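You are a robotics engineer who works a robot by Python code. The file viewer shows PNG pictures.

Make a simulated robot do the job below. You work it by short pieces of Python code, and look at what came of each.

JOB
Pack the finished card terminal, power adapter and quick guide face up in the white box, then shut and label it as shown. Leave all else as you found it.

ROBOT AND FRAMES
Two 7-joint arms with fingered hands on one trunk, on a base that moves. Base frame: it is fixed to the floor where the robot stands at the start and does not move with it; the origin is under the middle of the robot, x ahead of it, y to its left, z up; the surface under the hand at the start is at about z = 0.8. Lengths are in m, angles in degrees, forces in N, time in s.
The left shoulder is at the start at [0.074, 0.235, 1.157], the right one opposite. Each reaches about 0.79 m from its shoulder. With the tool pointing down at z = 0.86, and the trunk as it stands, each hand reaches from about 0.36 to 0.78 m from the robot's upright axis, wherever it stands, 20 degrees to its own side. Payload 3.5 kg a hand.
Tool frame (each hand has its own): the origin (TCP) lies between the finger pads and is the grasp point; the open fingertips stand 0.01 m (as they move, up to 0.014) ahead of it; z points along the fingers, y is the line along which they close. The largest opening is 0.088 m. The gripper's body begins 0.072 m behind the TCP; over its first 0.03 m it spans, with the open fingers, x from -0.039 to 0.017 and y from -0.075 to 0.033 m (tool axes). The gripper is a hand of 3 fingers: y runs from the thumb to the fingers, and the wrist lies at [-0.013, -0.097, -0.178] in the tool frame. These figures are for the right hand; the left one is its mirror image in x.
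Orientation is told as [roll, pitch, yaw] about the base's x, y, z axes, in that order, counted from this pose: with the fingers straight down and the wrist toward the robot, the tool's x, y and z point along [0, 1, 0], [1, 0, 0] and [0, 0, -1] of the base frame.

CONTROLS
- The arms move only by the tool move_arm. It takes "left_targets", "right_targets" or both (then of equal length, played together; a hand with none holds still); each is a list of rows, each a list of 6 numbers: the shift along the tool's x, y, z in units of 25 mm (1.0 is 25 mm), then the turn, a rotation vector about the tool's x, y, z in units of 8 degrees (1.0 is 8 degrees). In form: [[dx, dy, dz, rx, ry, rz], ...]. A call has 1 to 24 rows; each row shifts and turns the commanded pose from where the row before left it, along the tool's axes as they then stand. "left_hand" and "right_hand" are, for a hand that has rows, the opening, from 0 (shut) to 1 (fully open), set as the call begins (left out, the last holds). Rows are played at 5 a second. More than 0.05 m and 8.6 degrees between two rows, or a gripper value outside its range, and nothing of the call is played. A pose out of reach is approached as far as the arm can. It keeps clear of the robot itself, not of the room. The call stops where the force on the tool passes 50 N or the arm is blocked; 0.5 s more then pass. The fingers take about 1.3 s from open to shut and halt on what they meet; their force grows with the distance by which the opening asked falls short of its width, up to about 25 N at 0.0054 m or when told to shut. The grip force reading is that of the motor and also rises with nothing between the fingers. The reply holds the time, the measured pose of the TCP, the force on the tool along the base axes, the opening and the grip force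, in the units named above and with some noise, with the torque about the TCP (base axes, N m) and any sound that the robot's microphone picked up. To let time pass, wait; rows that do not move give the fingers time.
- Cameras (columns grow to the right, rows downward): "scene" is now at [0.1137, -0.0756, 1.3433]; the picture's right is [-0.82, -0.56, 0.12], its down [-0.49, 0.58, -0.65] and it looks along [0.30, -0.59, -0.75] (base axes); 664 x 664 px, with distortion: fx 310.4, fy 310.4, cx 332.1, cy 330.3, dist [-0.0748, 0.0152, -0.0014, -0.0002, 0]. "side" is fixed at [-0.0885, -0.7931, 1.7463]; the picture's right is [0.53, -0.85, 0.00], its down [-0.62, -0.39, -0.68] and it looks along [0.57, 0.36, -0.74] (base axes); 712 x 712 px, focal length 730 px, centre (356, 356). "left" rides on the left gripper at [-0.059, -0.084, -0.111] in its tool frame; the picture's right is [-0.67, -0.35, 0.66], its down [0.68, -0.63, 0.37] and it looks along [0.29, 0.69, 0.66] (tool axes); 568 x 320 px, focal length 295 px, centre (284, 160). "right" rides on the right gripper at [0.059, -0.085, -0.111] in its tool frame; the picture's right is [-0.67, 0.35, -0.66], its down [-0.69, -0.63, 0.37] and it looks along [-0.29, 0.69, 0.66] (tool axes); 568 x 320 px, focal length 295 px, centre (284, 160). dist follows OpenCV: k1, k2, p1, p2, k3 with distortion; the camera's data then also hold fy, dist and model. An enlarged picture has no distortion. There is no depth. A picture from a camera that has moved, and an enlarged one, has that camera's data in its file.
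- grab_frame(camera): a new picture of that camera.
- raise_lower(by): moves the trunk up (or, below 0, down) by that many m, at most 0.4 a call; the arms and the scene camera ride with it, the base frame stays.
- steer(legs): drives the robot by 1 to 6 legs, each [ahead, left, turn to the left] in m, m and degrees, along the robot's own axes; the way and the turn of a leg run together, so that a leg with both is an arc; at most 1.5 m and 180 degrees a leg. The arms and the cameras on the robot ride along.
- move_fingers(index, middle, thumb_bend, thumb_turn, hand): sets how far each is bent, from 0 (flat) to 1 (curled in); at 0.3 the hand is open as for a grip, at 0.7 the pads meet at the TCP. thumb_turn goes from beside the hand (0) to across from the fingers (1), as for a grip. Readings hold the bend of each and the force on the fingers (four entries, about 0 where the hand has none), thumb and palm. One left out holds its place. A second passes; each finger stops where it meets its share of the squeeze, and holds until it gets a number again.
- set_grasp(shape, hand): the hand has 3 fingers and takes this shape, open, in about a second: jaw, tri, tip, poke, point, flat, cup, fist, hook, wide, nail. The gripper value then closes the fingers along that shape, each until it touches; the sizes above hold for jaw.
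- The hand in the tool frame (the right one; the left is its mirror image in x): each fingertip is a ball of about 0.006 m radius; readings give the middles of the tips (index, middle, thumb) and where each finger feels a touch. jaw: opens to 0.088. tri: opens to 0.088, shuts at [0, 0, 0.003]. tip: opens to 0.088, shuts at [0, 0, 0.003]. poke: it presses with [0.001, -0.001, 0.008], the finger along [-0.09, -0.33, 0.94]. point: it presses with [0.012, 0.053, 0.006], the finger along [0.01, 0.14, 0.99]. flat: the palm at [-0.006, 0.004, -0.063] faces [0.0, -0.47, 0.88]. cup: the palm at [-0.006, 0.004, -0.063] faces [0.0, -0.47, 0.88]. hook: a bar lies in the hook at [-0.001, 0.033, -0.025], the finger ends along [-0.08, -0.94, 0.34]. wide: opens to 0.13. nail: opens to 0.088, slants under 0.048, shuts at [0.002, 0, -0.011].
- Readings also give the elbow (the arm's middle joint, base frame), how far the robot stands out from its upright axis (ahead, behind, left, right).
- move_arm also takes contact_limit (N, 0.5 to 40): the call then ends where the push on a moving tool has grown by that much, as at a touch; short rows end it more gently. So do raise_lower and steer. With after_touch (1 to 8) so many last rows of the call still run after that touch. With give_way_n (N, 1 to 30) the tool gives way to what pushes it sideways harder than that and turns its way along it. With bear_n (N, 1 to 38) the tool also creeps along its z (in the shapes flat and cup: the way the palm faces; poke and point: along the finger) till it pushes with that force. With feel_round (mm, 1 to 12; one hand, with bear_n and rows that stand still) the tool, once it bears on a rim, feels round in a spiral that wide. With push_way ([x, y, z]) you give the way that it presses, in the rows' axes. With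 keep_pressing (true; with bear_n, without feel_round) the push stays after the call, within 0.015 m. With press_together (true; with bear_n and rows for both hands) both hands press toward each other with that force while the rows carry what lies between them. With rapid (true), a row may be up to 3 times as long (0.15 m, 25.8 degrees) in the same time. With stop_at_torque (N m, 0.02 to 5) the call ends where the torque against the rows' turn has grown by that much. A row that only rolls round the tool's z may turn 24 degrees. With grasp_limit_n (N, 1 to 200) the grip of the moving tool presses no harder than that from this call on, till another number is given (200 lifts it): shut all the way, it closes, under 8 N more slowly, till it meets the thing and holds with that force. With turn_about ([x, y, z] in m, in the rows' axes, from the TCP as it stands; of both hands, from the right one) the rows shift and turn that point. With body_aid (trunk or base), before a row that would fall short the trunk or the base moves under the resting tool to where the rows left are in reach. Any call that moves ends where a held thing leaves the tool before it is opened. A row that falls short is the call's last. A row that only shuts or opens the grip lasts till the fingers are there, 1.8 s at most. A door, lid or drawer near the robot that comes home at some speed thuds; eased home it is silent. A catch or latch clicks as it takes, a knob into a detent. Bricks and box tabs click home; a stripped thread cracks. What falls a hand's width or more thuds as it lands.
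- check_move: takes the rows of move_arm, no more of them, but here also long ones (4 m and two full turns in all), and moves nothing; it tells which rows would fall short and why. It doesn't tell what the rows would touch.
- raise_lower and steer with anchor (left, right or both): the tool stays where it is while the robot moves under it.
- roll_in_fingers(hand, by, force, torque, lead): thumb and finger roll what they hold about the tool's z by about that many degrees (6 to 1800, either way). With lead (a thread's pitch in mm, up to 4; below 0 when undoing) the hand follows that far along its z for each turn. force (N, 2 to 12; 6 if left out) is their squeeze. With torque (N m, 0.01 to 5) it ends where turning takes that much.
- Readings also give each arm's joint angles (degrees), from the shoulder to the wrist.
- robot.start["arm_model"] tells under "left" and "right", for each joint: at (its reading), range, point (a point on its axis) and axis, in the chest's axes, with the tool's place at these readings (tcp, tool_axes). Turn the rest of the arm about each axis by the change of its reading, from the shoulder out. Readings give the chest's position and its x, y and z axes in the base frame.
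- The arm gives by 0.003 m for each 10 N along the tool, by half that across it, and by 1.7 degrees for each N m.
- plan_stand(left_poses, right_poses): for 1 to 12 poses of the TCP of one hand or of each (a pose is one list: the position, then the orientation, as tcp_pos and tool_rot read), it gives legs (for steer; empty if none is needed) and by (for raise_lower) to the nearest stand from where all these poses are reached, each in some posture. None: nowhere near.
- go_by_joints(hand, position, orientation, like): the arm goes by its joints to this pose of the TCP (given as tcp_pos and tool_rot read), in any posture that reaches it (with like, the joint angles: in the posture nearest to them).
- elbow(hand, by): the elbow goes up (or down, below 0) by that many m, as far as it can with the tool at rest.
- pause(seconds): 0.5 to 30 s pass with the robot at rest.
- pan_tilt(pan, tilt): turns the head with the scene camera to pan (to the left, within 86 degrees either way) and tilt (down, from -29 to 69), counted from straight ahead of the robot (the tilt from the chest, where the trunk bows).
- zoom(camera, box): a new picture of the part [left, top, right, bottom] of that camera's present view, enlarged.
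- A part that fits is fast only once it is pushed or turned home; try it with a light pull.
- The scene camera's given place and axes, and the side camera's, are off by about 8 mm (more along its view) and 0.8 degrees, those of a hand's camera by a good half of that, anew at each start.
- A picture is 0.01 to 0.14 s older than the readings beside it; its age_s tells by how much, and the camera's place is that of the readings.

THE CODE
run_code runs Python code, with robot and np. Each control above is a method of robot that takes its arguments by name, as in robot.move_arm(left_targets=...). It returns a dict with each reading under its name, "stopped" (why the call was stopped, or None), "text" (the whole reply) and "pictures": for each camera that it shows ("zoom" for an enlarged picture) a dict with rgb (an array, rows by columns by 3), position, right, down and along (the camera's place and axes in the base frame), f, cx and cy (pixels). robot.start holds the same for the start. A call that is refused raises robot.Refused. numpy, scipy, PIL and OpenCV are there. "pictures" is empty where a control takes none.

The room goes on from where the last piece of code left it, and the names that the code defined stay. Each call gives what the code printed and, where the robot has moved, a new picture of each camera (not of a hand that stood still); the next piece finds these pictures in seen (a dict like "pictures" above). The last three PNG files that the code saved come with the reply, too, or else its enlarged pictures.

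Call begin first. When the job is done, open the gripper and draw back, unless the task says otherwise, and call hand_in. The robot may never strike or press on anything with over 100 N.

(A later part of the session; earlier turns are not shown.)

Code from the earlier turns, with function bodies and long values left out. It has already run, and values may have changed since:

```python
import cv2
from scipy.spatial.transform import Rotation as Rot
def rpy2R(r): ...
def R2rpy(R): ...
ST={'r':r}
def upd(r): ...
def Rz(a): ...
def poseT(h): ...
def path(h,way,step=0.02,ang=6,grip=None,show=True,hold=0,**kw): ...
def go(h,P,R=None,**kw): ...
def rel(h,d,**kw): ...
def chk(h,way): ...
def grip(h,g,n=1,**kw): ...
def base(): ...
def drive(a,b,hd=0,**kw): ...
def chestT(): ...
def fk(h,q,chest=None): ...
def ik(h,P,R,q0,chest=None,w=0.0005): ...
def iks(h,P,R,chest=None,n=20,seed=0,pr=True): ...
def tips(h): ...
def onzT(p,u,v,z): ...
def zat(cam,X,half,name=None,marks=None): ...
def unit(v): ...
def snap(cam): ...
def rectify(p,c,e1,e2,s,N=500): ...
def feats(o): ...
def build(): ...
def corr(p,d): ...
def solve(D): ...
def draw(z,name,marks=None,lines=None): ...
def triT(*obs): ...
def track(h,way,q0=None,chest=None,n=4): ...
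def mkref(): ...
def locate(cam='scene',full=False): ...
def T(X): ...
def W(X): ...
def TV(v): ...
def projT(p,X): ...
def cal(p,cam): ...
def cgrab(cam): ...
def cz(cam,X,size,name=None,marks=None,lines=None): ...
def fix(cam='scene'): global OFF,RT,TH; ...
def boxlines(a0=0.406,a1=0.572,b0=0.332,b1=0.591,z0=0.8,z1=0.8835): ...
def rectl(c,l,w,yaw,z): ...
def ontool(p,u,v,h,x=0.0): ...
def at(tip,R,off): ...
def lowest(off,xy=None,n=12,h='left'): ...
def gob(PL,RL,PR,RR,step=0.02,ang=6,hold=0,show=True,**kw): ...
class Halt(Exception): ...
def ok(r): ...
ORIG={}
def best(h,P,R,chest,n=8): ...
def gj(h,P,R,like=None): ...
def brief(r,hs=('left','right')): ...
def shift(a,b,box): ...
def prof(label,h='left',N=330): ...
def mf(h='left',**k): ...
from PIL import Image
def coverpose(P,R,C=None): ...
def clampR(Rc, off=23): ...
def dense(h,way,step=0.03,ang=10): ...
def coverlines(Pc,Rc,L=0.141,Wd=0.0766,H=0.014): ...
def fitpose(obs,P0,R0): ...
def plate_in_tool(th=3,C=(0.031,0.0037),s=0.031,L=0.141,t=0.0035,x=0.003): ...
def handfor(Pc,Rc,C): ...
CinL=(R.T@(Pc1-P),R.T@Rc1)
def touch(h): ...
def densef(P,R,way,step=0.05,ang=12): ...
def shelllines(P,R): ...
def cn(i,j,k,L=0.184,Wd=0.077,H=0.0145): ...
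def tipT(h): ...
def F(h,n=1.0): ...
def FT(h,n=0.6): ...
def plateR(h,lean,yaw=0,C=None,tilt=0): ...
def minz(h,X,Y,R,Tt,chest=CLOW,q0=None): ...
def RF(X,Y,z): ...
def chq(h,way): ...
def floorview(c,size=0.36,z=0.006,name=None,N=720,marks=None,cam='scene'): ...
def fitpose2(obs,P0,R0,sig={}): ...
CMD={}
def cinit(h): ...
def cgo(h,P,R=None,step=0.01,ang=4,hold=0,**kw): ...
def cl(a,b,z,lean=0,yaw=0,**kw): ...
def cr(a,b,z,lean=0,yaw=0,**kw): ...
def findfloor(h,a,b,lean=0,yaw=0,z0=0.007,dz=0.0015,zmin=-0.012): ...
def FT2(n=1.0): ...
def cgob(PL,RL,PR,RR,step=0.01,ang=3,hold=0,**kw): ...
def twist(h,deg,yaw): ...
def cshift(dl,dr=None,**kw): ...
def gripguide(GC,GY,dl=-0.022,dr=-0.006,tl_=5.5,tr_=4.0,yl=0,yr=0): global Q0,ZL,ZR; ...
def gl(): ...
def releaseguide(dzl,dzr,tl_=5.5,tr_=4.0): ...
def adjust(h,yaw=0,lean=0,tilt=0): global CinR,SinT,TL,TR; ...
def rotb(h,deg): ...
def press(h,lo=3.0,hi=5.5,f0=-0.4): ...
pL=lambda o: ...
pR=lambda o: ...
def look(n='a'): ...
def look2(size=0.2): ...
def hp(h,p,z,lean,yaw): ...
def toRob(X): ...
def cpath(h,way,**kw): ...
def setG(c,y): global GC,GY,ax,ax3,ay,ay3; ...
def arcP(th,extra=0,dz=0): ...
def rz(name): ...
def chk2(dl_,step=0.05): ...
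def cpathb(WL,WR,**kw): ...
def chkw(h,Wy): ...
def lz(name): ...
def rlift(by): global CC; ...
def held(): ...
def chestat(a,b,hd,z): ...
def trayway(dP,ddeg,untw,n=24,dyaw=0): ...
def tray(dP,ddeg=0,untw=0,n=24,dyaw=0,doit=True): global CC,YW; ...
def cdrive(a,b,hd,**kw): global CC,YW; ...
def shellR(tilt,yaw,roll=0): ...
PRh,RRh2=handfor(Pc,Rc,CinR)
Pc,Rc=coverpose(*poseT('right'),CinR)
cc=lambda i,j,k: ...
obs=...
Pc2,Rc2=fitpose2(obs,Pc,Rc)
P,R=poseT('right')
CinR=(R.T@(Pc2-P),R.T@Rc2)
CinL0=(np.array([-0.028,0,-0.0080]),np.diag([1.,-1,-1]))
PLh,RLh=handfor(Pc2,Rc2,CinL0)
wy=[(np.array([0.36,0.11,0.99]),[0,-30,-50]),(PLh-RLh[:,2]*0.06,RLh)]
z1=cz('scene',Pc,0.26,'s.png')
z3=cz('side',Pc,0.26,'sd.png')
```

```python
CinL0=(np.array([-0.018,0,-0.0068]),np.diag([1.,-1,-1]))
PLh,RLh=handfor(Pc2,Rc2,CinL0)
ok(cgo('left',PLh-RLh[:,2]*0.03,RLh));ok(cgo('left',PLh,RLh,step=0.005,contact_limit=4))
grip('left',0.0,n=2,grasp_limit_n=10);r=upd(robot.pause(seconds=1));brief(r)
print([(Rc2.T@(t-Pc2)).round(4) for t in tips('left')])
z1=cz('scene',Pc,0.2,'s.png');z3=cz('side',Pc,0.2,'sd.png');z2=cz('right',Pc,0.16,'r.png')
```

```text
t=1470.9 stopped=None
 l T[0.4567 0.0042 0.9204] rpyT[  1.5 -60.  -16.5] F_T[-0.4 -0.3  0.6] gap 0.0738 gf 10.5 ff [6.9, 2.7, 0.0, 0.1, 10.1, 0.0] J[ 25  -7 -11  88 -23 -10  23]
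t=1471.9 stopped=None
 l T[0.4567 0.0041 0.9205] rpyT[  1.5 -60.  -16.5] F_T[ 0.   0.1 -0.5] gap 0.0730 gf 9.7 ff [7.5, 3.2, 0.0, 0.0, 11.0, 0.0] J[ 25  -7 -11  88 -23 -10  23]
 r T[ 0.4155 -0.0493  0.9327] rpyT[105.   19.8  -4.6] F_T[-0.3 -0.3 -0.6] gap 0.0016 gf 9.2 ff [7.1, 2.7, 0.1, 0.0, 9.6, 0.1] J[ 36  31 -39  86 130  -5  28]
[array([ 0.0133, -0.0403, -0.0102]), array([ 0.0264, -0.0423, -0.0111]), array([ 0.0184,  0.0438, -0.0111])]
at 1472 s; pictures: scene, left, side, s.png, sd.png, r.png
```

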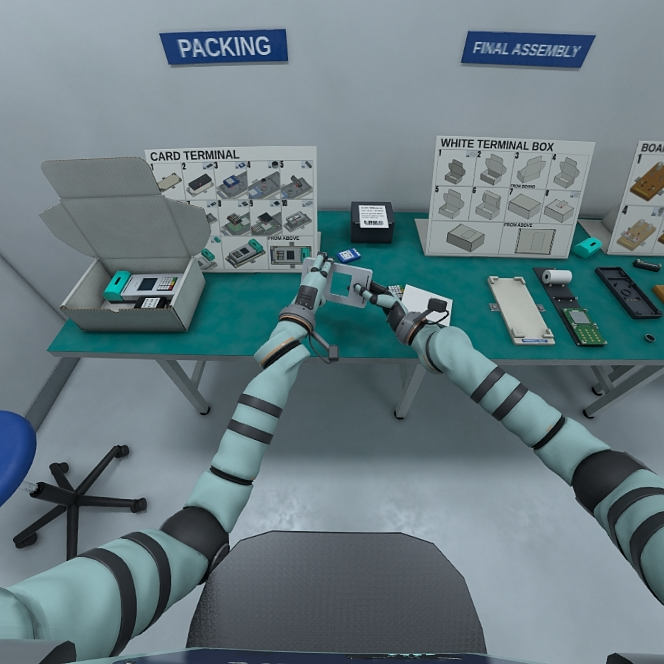

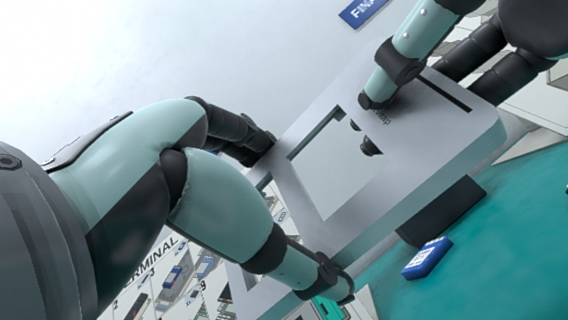

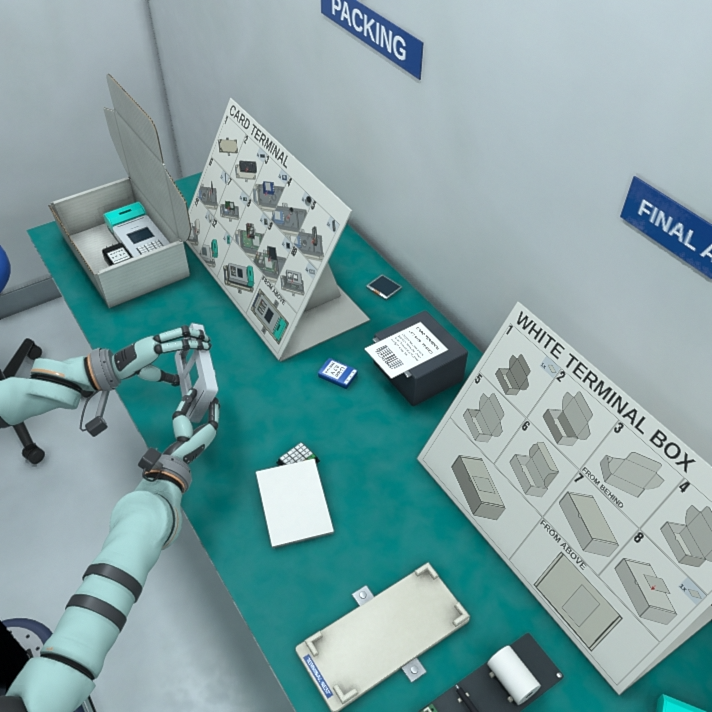

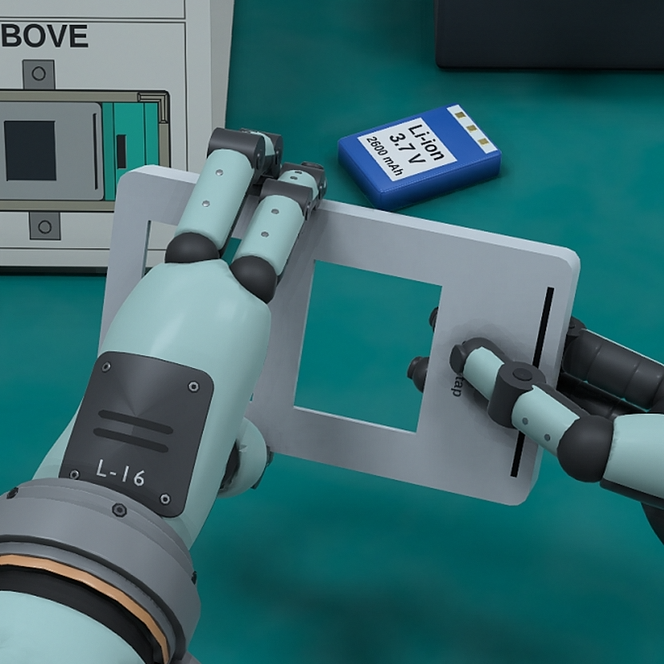

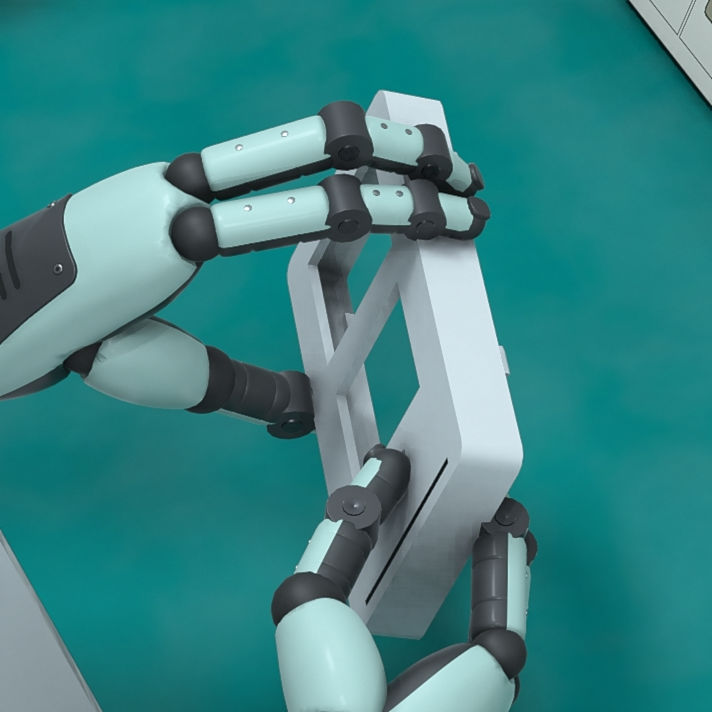

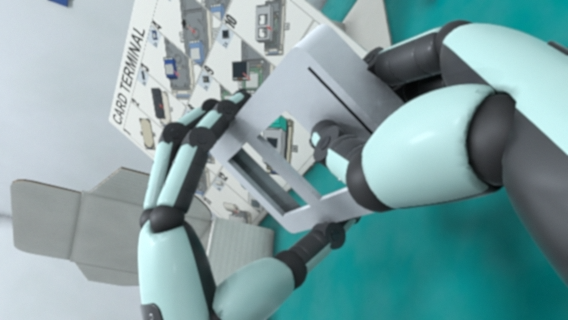

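```python
mf('right',index=0.48,middle=0.48,thumb_bend=0.79)
mf('right',index=0.22,middle=0.22,thumb_bend=0.68);brief(ST['r'])
print([(Rc2.T@(t-Pc2)).round(4) for t in tips('right')])
z3=cz('side',Pc,0.2,'sd.png')
```

```text
t=1476.7 stopped=None
 l T[0.4568 0.0042 0.9204] rpyT[  1.6 -60.  -16.4] F_T[0.5 0.6 1. ] gap 0.0729 gf 9.9 ff [7.3, 3.2, 0.0, 0.1, 11.1, 0.0] J[ 25  -7 -11  88 -23 -10  23]
 r T[ 0.4163 -0.0496  0.9334] rpyT[105.1  19.8  -4.6] F_T[-0.  -0.4  0. ] gap 0.0516 gf 0.0 ff [0.0, 0.0, 0.0, 0.0, 0.0, 0.0] J[ 36  31 -39  86 130  -5  29]
[array([-0.0365, -0.0154, -0.0347]), array([-0.0305, -0.0014, -0.0398]), array([-0.044 ,  0.0009,  0.0299])]
at 1477 s; pictures: scene, right, side, sd.png
```

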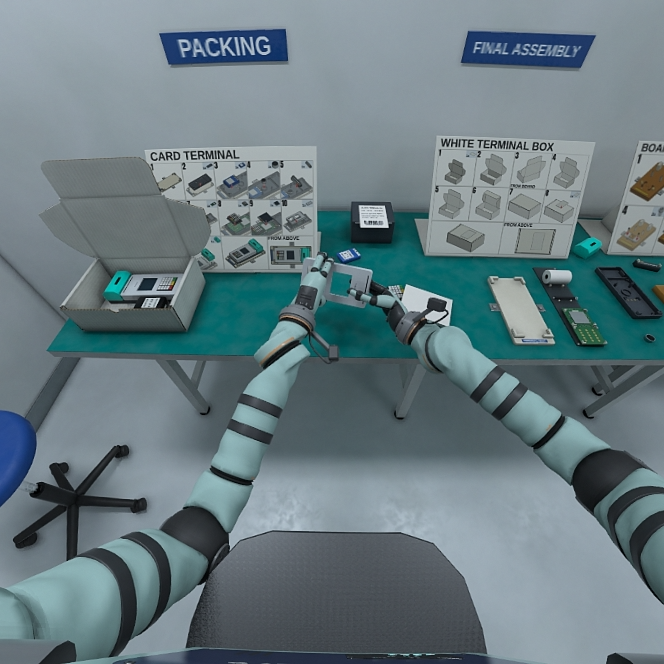

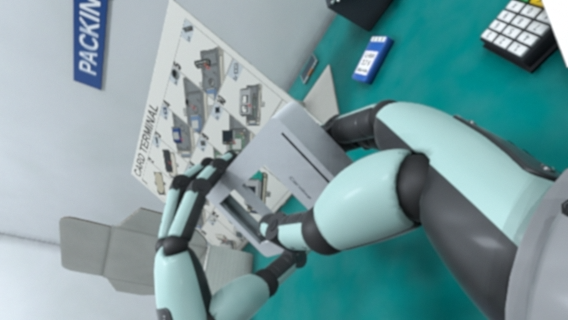

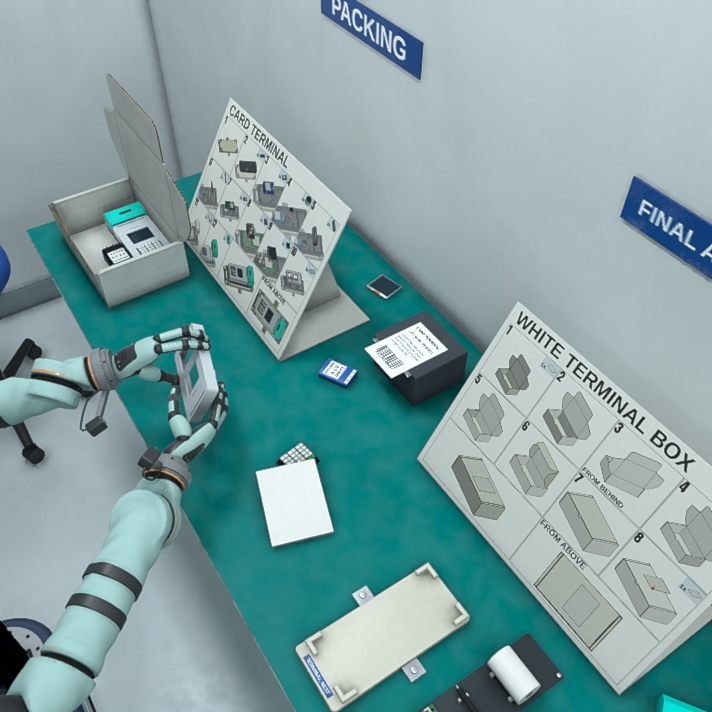

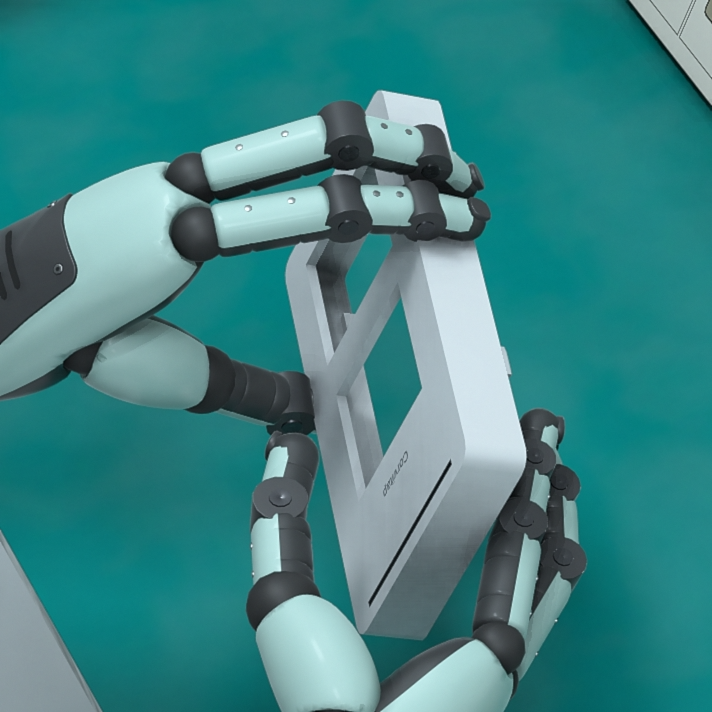

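```python
cinit('right');ok(cgo('right',CMD['right'][0]-Rc2[:,0]*0.1-Rc2[:,2]*0.003+[0,0,0.01],step=0.01))
xc=Rz(-14.1)@[0,1,0];RcT=np.c_[xc,np.cross([0,0,1],xc),[0,0,1]];PcT=np.array([0.501,0.168,0.8186])
PL_,RL_=handfor(PcT,RcT,CinL0);print(PL_,R2rpy(RL_))
wy=[(np.array([0.48,0.1,0.91]),[0,-30,-15]),(PL_+[0,0,0.05],RL_)];print(chq('left',wy+[(PL_,RL_)]))
ok(path('left',wy,step=0.012,ang=3));cinit('left');ok(cgo('left',PL_+[0,0,0.02],RL_))
Pc,Rc=coverpose(*poseT('left'),CinL0)
z3=cz('side',Pc,0.24,'sd.png',lines=coverlines(Pc,Rc,H=0.016))
Image.fromarray(np.asarray(ORIG['cover']['rgb']).astype(np.uint8)).save('o.png')
```

```text
[0.5054 0.1855 0.8118] [  0.    0.  -14.1]
every row is in reach
t=1484.1 stopped=None
 l T[0.506  0.1875 0.8613] rpyT[ -0.1  -0.2 -14.2] F_T[ 0.6  0.2 -0.2] gap 0.0721 gf 10.6 ff [7.0, 2.9, 0.0, 0.1, 10.2, 0.0] J[ 55  26 -18  63  56 -77  26]
at 1485 s; pictures: scene, right, left, side, sd.png, o.png
```

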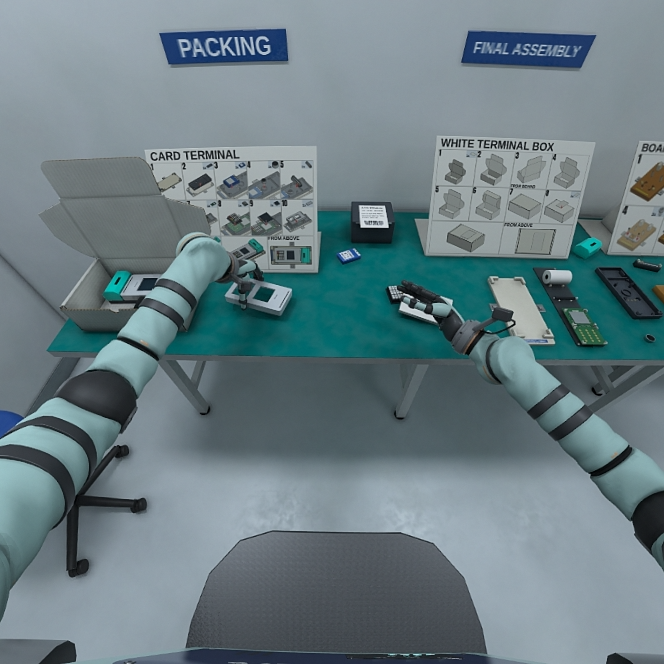

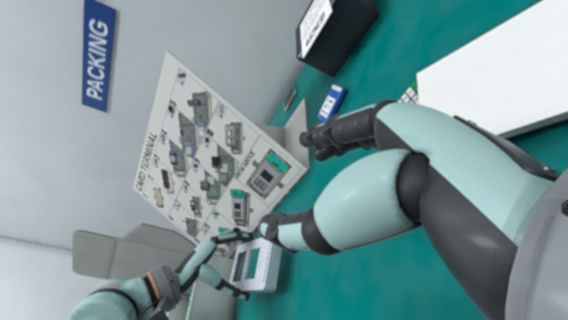

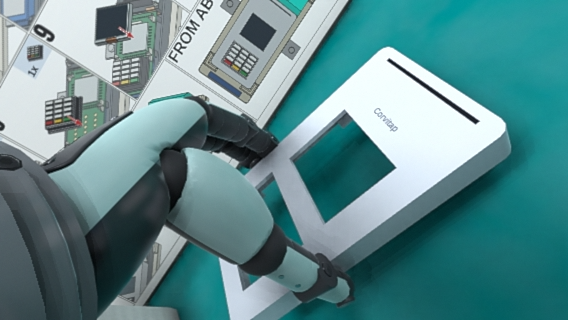

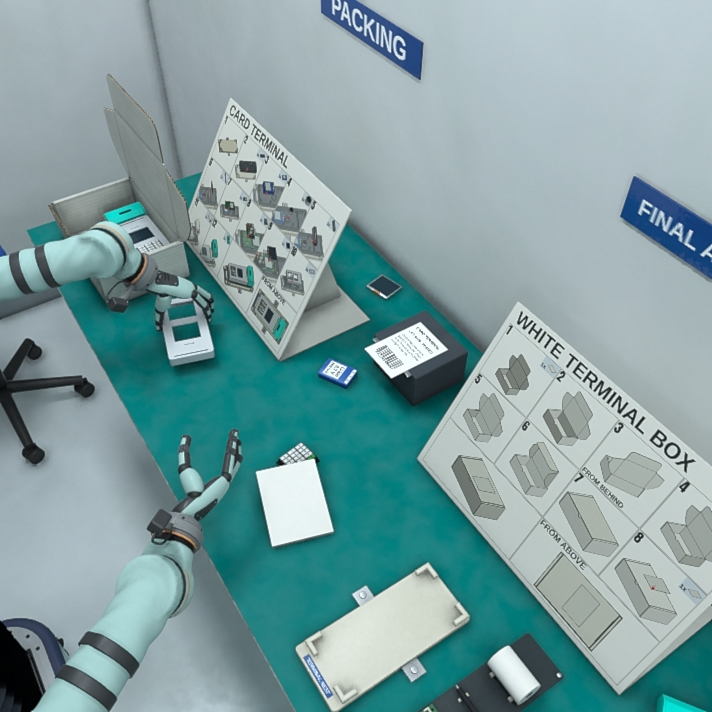

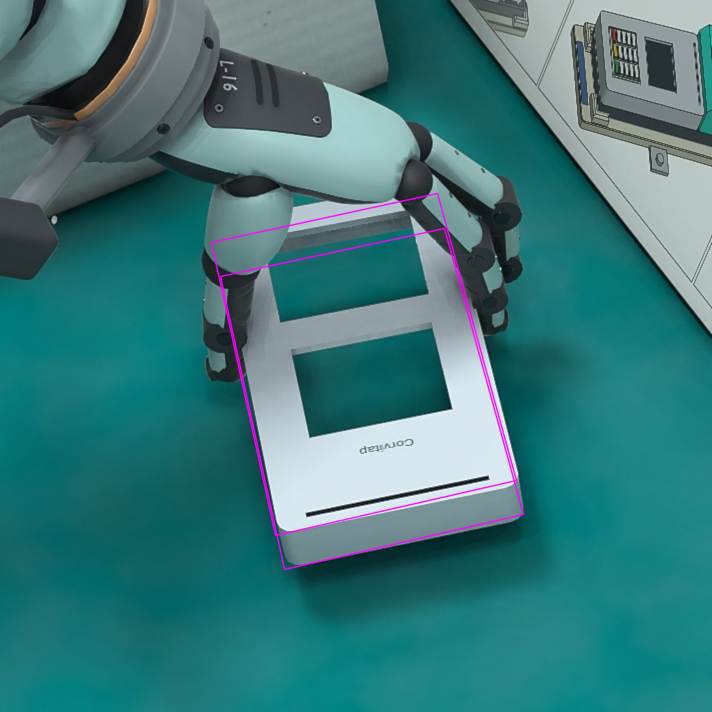

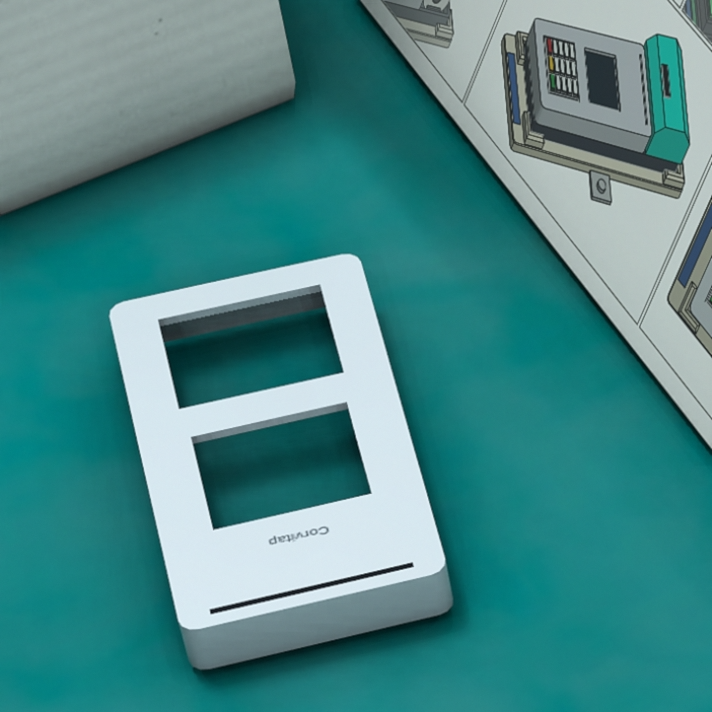

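```python
r=cgo('left',PL_-[0,0,0.004],RL_,step=0.002,contact_limit=3);brief(r,('left',))
grip('left',0.76,n=4);cinit('left');ok(cgo('left',CMD['left'][0]+[0,0,0.1],step=0.01))
ok(go('left',[0.42,0.2,0.98],[0,0,-30],step=0.02))
o=ORIG['cover']
def sameview(o,cam='side'):
    z=cz(cam,[0.5,0.17,0.81],0.3)
    H_,W_=o['rgb'].shape[:2];u,v=np.meshgrid(np.arange(W_),np.arange(H_))
    d=np.array(o['along'])+np.array(o['right'])*((u-o['cx'])/o['f'])[...,None]+np.array(o['down'])*((v-o['cy'])/o['f'])[...,None]
    uu=z['cx']+z['f']*(d@z['right'])/(d@z['along']);vv=z['cy']+z['f']*(d@z['down'])/(d@z['along'])
    return cv2.remap(np.asarray(z['rgb']).astype(np.uint8),uu.astype(np.float32),vv.astype(np.float32),cv2.INTER_LINEAR)
im=sameview(o);Image.fromarray((im*0.5+np.asarray(o['rgb'])*0.5).astype(np.uint8)).save('o.png')
```

```text
t=1488.2 stopped=stopped in row 12 (left hand): the force on the tool changed by as much as was asked; the commanded pose now lies on the row's line, as far along as the tool got
 l T[0.5046 0.1832 0.8126] rpyT[ -0.1  -0.3 -14.2] F_T[-0.2  0.8  0.6] gap 0.0768 gf 9.8 ff [7.7, 2.8, 0.0, 0.0, 10.4, 0.0] J[ 53  24 -19  57  52 -68  21]
t=1490.0 stopped=None
 l T[0.5046 0.1832 0.8123] rpyT[ -0.1  -0.2 -14.2] F_T[ 0.7 -0.3 -0.2] gap 0.0975 gf 0.0 ff [0.0, 0.1, 0.1, 0.0, 0.0, 0.0] J[ 53  24 -19  57  52 -68  21]
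t=1494.0 stopped=None
 l T[0.4198 0.1994 0.9789] rpyT[  0.3   0.3 -29.6] F_T[ 0.9 -0.  -0.6] gap 0.0975 gf 0.1 ff [0.0, 0.0, 0.0, 0.0, 0.1, 0.1] J[  51   37  -11   92   84 -107   33]
at 1494 s; pictures: scene, left, side, o.png
```

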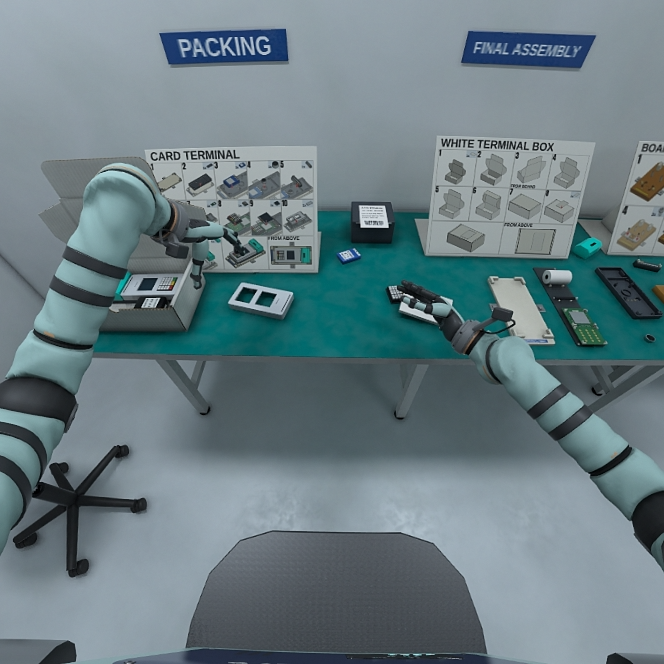

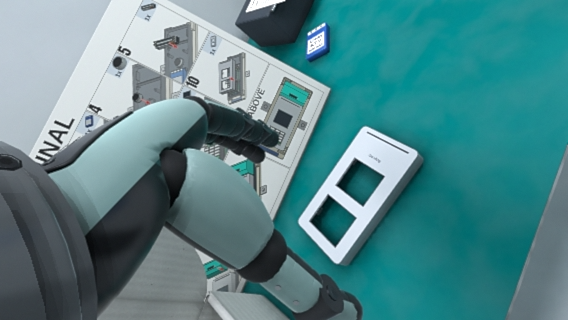

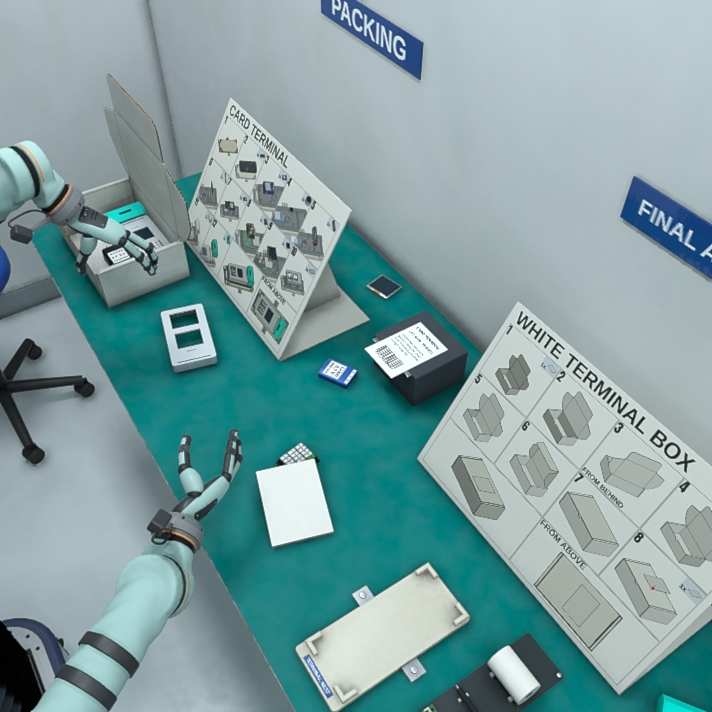

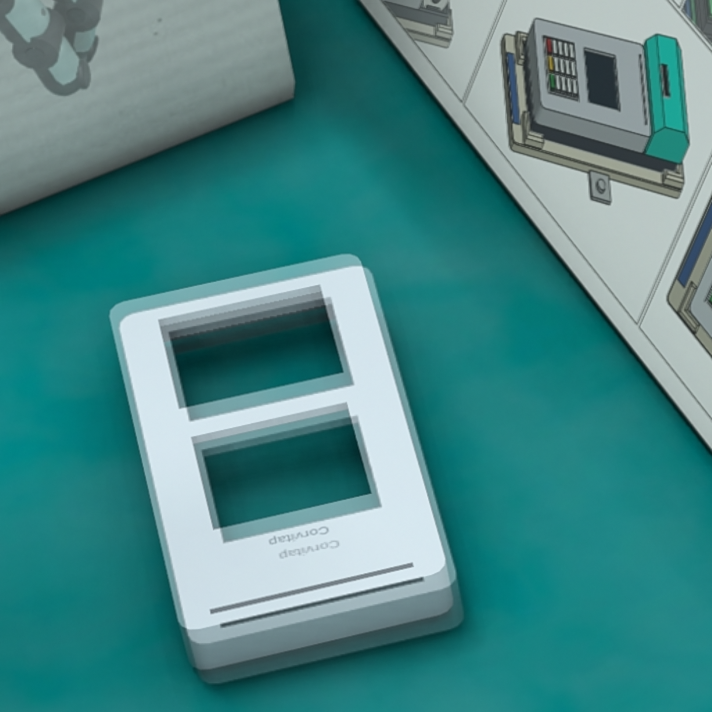

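```python
upd(robot.set_grasp(shape='jaw',hand='right'));upd(robot.set_grasp(shape='jaw',hand='left'))
wy=[(np.array([0.3,-0.25,0.98]),[50,10,10]),(np.array([0.22,-0.36,1.0]),[0,0,20])];print(chq('right',wy))
ok(path('right',wy,step=0.025,ang=7))
cp0,cR0=chestT();print(cp0,base())
FO=np.array([0.478,-0.288,0.80]);uu=np.array([0.283,0.959,0]);vv=np.array([0.959,-0.283,0]);GYAW=np.degrees(np.arctan2(-uu[1],-uu[0]));print(GYAW)
qL=np.array(ST['r']['left_joint angles'])
for (a,b,hd) in [(-0.05,-0.124,-10),(-0.02,-0.1,-16),(0.0,-0.15,-10),(-0.02,-0.05,-20)]:
    ch=(np.array([a,b,cp0[2]])+Rz(hd)@Rz(-base()[1])@np.r_[cp0[:2]-base()[0],0],Rz(hd-base()[1])@cR0);out=[]
    for P,pt in [([0.49,-0.17,0.81],-35),([0.475,-0.225,0.885],-35),([0.475,-0.225,0.97],0)]:
        q,e=ik('left',np.array(P),rpy2R([0,pt,GYAW]),np.array([45,25,-15,55,130,-110,-45.]),ch);out.append(f"{np.round(q).astype(int)} e{e:.3f}")
    print((a,b,hd),*out)
```

```text
every row is in reach
t=1500.4 stopped=None
 r T[ 0.2191 -0.3597  1.0017] rpyT[ 0.1 -0.1 20. ] F_T[-0.   0.3  0. ] gap 0.0879 gf 0.1 ff [0.0, 0.0, 0.0, 0.0, 0.0, 0.0] J[ 31 122 -37 136  94 -31  38]
[-0.1567 -0.0285  1.164 ] (array([-0.1654, -0.0305]), np.float64(1.1049970860662341))
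-106.44128049788051
(-0.05, -0.124, -10) [ 53  15 -17  38 131 -99 -69] e0.000 [ 53  16 -21  57 127 -90 -53] e0.000 [  69   18  -29   70  111 -109  -13] e0.000
(-0.02, -0.1, -16) [ 39  21 -16  62 126 -90 -60] e0.000 [ 42  18 -16  74 119 -87 -45] e0.000 [  63   23  -28   84  109 -108   -2] e0.000
(0.0, -0.15, -10) [ 38  19 -15  64 127 -98 -58] e0.000 [ 42  20 -21  78 124 -88 -46] e0.000 [  62   24  -31   89  113 -110   -2] e0.000
(-0.02, -0.05, -20) [ 39  21 -18  63 124 -83 -61] e0.000 [ 43  18 -19  73 116 -79 -46] e0.000 [  64   21  -28   80  105 -106   -1] e0.000
at 1500 s; pictures: scene, right, left, side
```

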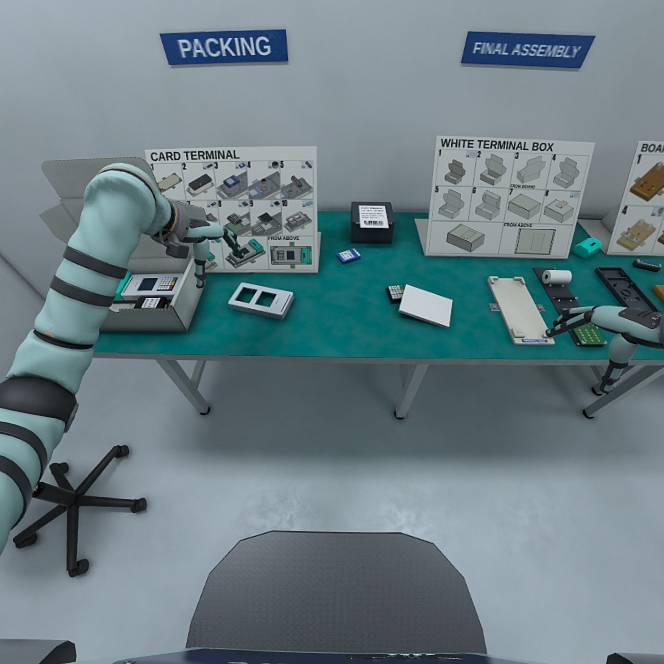

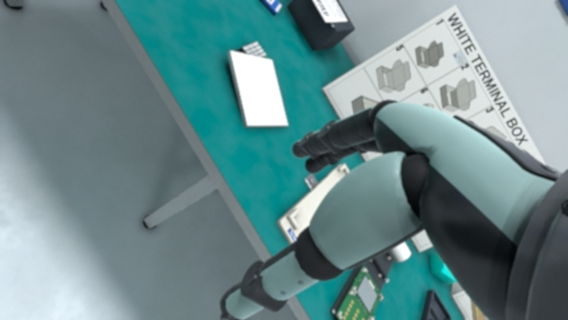

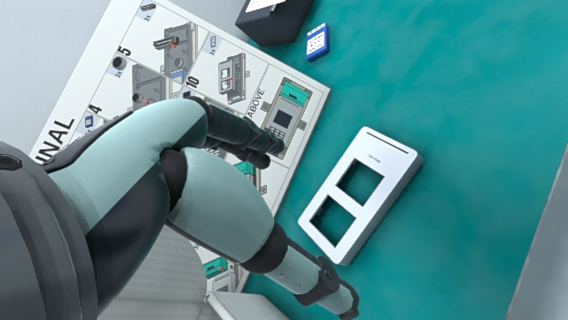

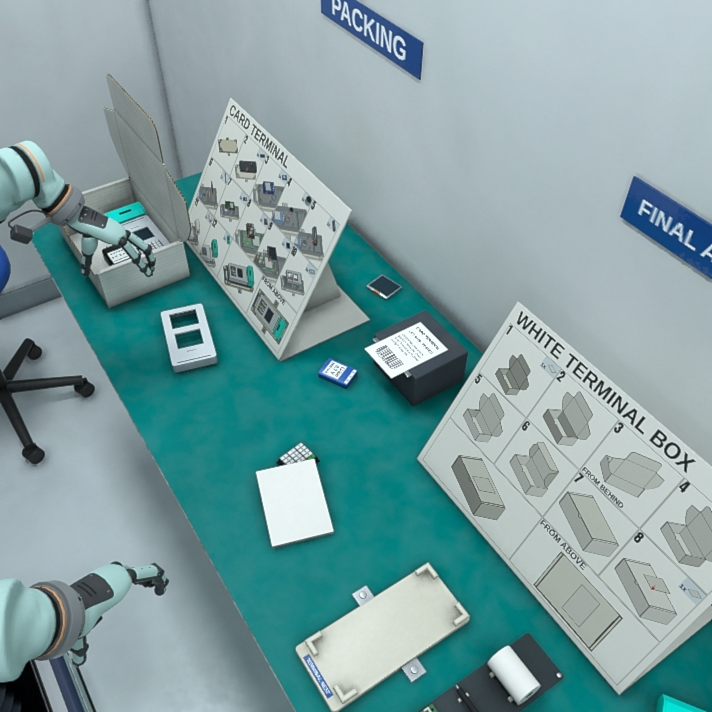

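```python
ok(go('left',[0.32,0.1,0.98],[0,-10,-70],step=0.025,ang=7))
drive(-0.02,-0.1,-16);fix()
RH=rpy2R([0,-35,GYAW])
mf('left',index=0.25,middle=0.25,thumb_bend=0.74,thumb_turn=1.0)
TT=np.array(ST['r']['left_fingertips'][2]);print(TT)
def gp(s,t,z): return FO+uu*s+vv*t+[0,0,z-0.8]
wy=[(at(gp(0.15,-0.028,0.85),RH,TT),RH)];print(chq('left',wy))
ok(path('left',wy,step=0.015,ang=5));cinit('left')
z1=cz('scene',gp(0.14,-0.02,0.84),0.22,'s.png');z3=cz('side',gp(0.14,-0.02,0.84),0.22,'sd.png')
```

```text
t=1501.9 stopped=None
 l T[0.3222 0.0998 0.9781] rpyT[ -0.3 -10.1 -70.2] F_T[-1.  -0.2 -0.3] gap 0.0880 gf 0.2 ff [0.0, 0.0, 0.0, 0.0, 0.0, 0.1] J[  43   32  -10  106  106 -107    8]
base (array([-0.0188, -0.0976]), np.float64(-16.59500291393376)) [0.526, 0.254, 0.438, 0.58]
t=1504.5 stopped=None
 l T[ 0.4811 -0.1212  0.9789] rpyT[ -0.4 -10.1 -87.1] F_T[-0.6 -0.7 -0.1] gap 0.0880 gf 0.1 ff [0.0, 0.1, 0.0, 0.0, 0.0, 0.1] J[  43   32  -10  106  106 -107    8]
 r T[ 0.2481 -0.5301  1.0004] rpyT[0.  0.  2.8] F_T[0.6 0.5 0.2] gap 0.0879 gf 0.1 ff [0.0, 0.0, 0.1, 0.1, 0.1, 0.0] J[ 31 122 -37 136  94 -31  38]
world->odo shift [-0.0011  0.0003 -0.0001] turn 0.01 n [462, 330] rms 0.21
[-0.0002 -0.0051  0.0014]
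every row is in reach
t=1508.8 stopped=None
 l T[ 0.4932 -0.1398  0.8534] rpyT[   0.   -35.3 -106.5] F_T[ 1.5 -0.5  0.8] gap 0.0454 gf 0.1 ff [0.1, 0.0, 0.0, 0.1, 0.0, 0.0] J[  36   17    0   72  123 -107  -44]
at 1509 s; pictures: scene, right, left, side, s.png, sd.png
```

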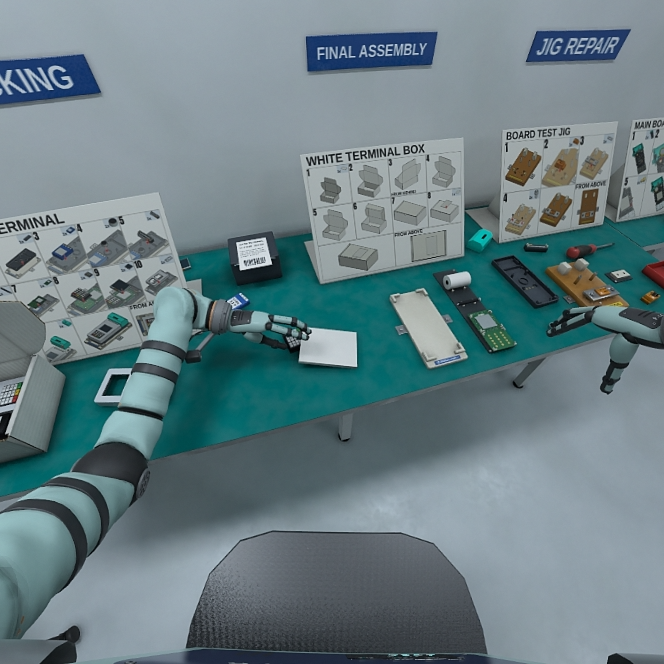

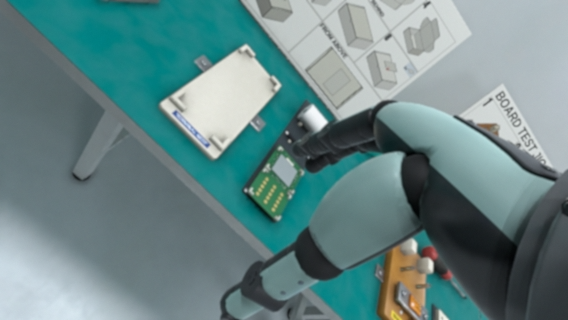

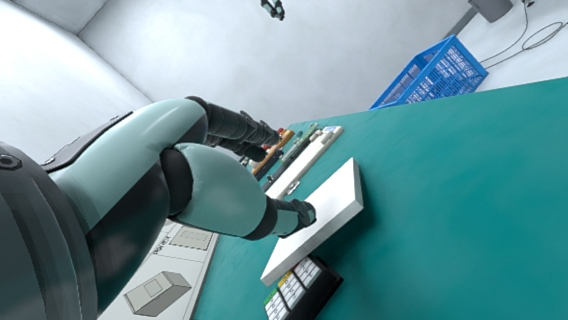

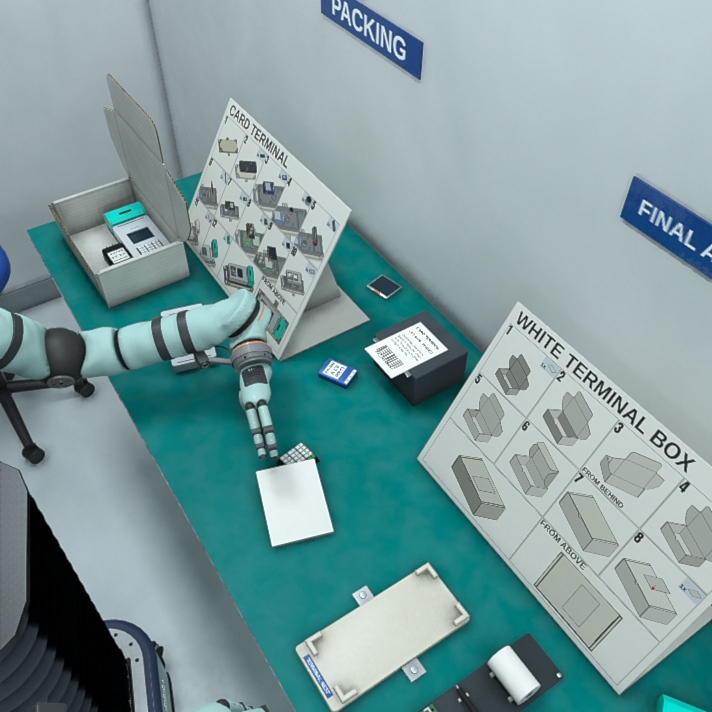

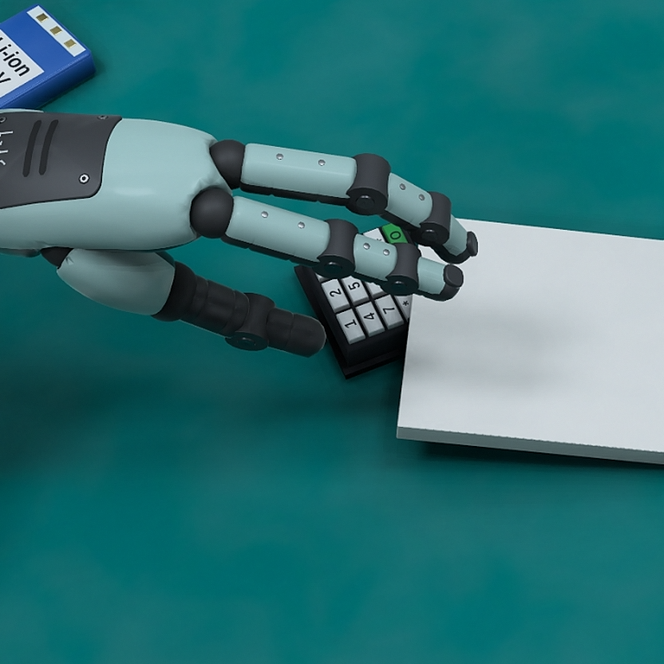

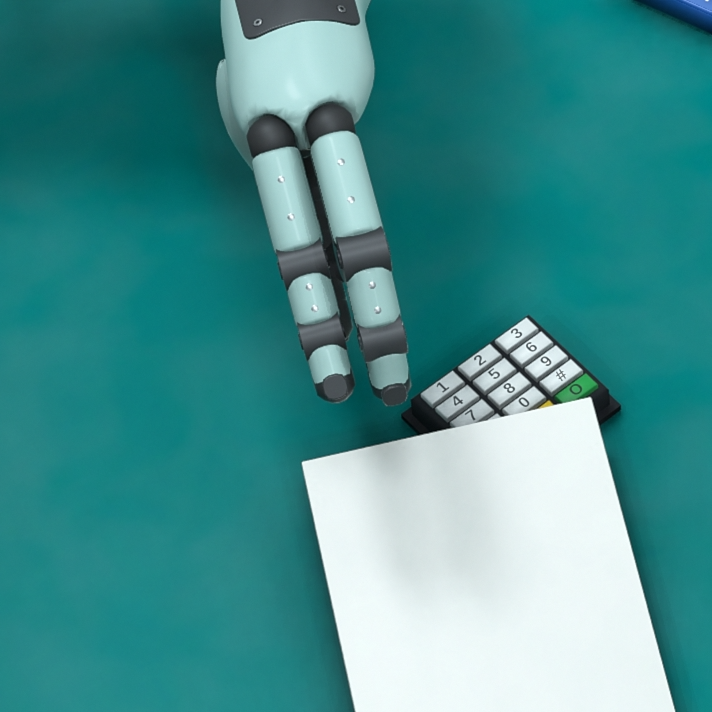

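```python
mf('left',thumb_bend=0.8);TT=np.array(ST['r']['left_fingertips'][2]);print(TT)
RH=rpy2R([0,-37,GYAW])
ok(cgo('left',at(gp(0.14,-0.027,0.82),RH,TT),RH,step=0.006))
r=cgo('left',at(gp(0.14,-0.027,0.80),RH,TT),RH,step=0.001,contact_limit=3);brief(r,('left',));print(tips('left')[2],r['left_touch'])
zt=tips('left')[2][2]
ok(cgo('left',at(gp(0.14,-0.027,zt+0.0015),RH,TT),RH))
ok(cgo('left',at(gp(0.122,-0.027,zt+0.0015),RH,TT),RH,step=0.003));print(tips('left')[2])
z1=cz('scene',gp(0.12,-0.02,0.82),0.14,'s.png');z3=cz('side',gp(0.12,-0.02,0.82),0.16,'sd.png');cz('left',gp(0.12,-0.02,0.815),0.06,'l.png');0
```

```text
[-0.0034  0.0068 -0.0027]
t=1516.9 stopped=stopped in row 20 (left hand): the force on the tool changed by as much as was asked; the commanded pose now lies on the row's line, as far along as the tool got
 l T[ 0.4961 -0.1424  0.7966] rpyT[  -0.1  -36.7 -106.4] F_T[-1.6 -0.6  2.7] gap 0.0315 gf 1.7 ff [0.1, 0.0, 0.1, 0.1, 2.9, 0.1] J[  37   14    2   58  121 -107  -57]
[ 0.4956 -0.1465  0.8069] [None, None, [-0.002, 0.0046, -0.0007]]
[ 0.4826 -0.1629  0.8109]
at 1519 s; pictures: scene, left, side, s.png, sd.png, l.png
```

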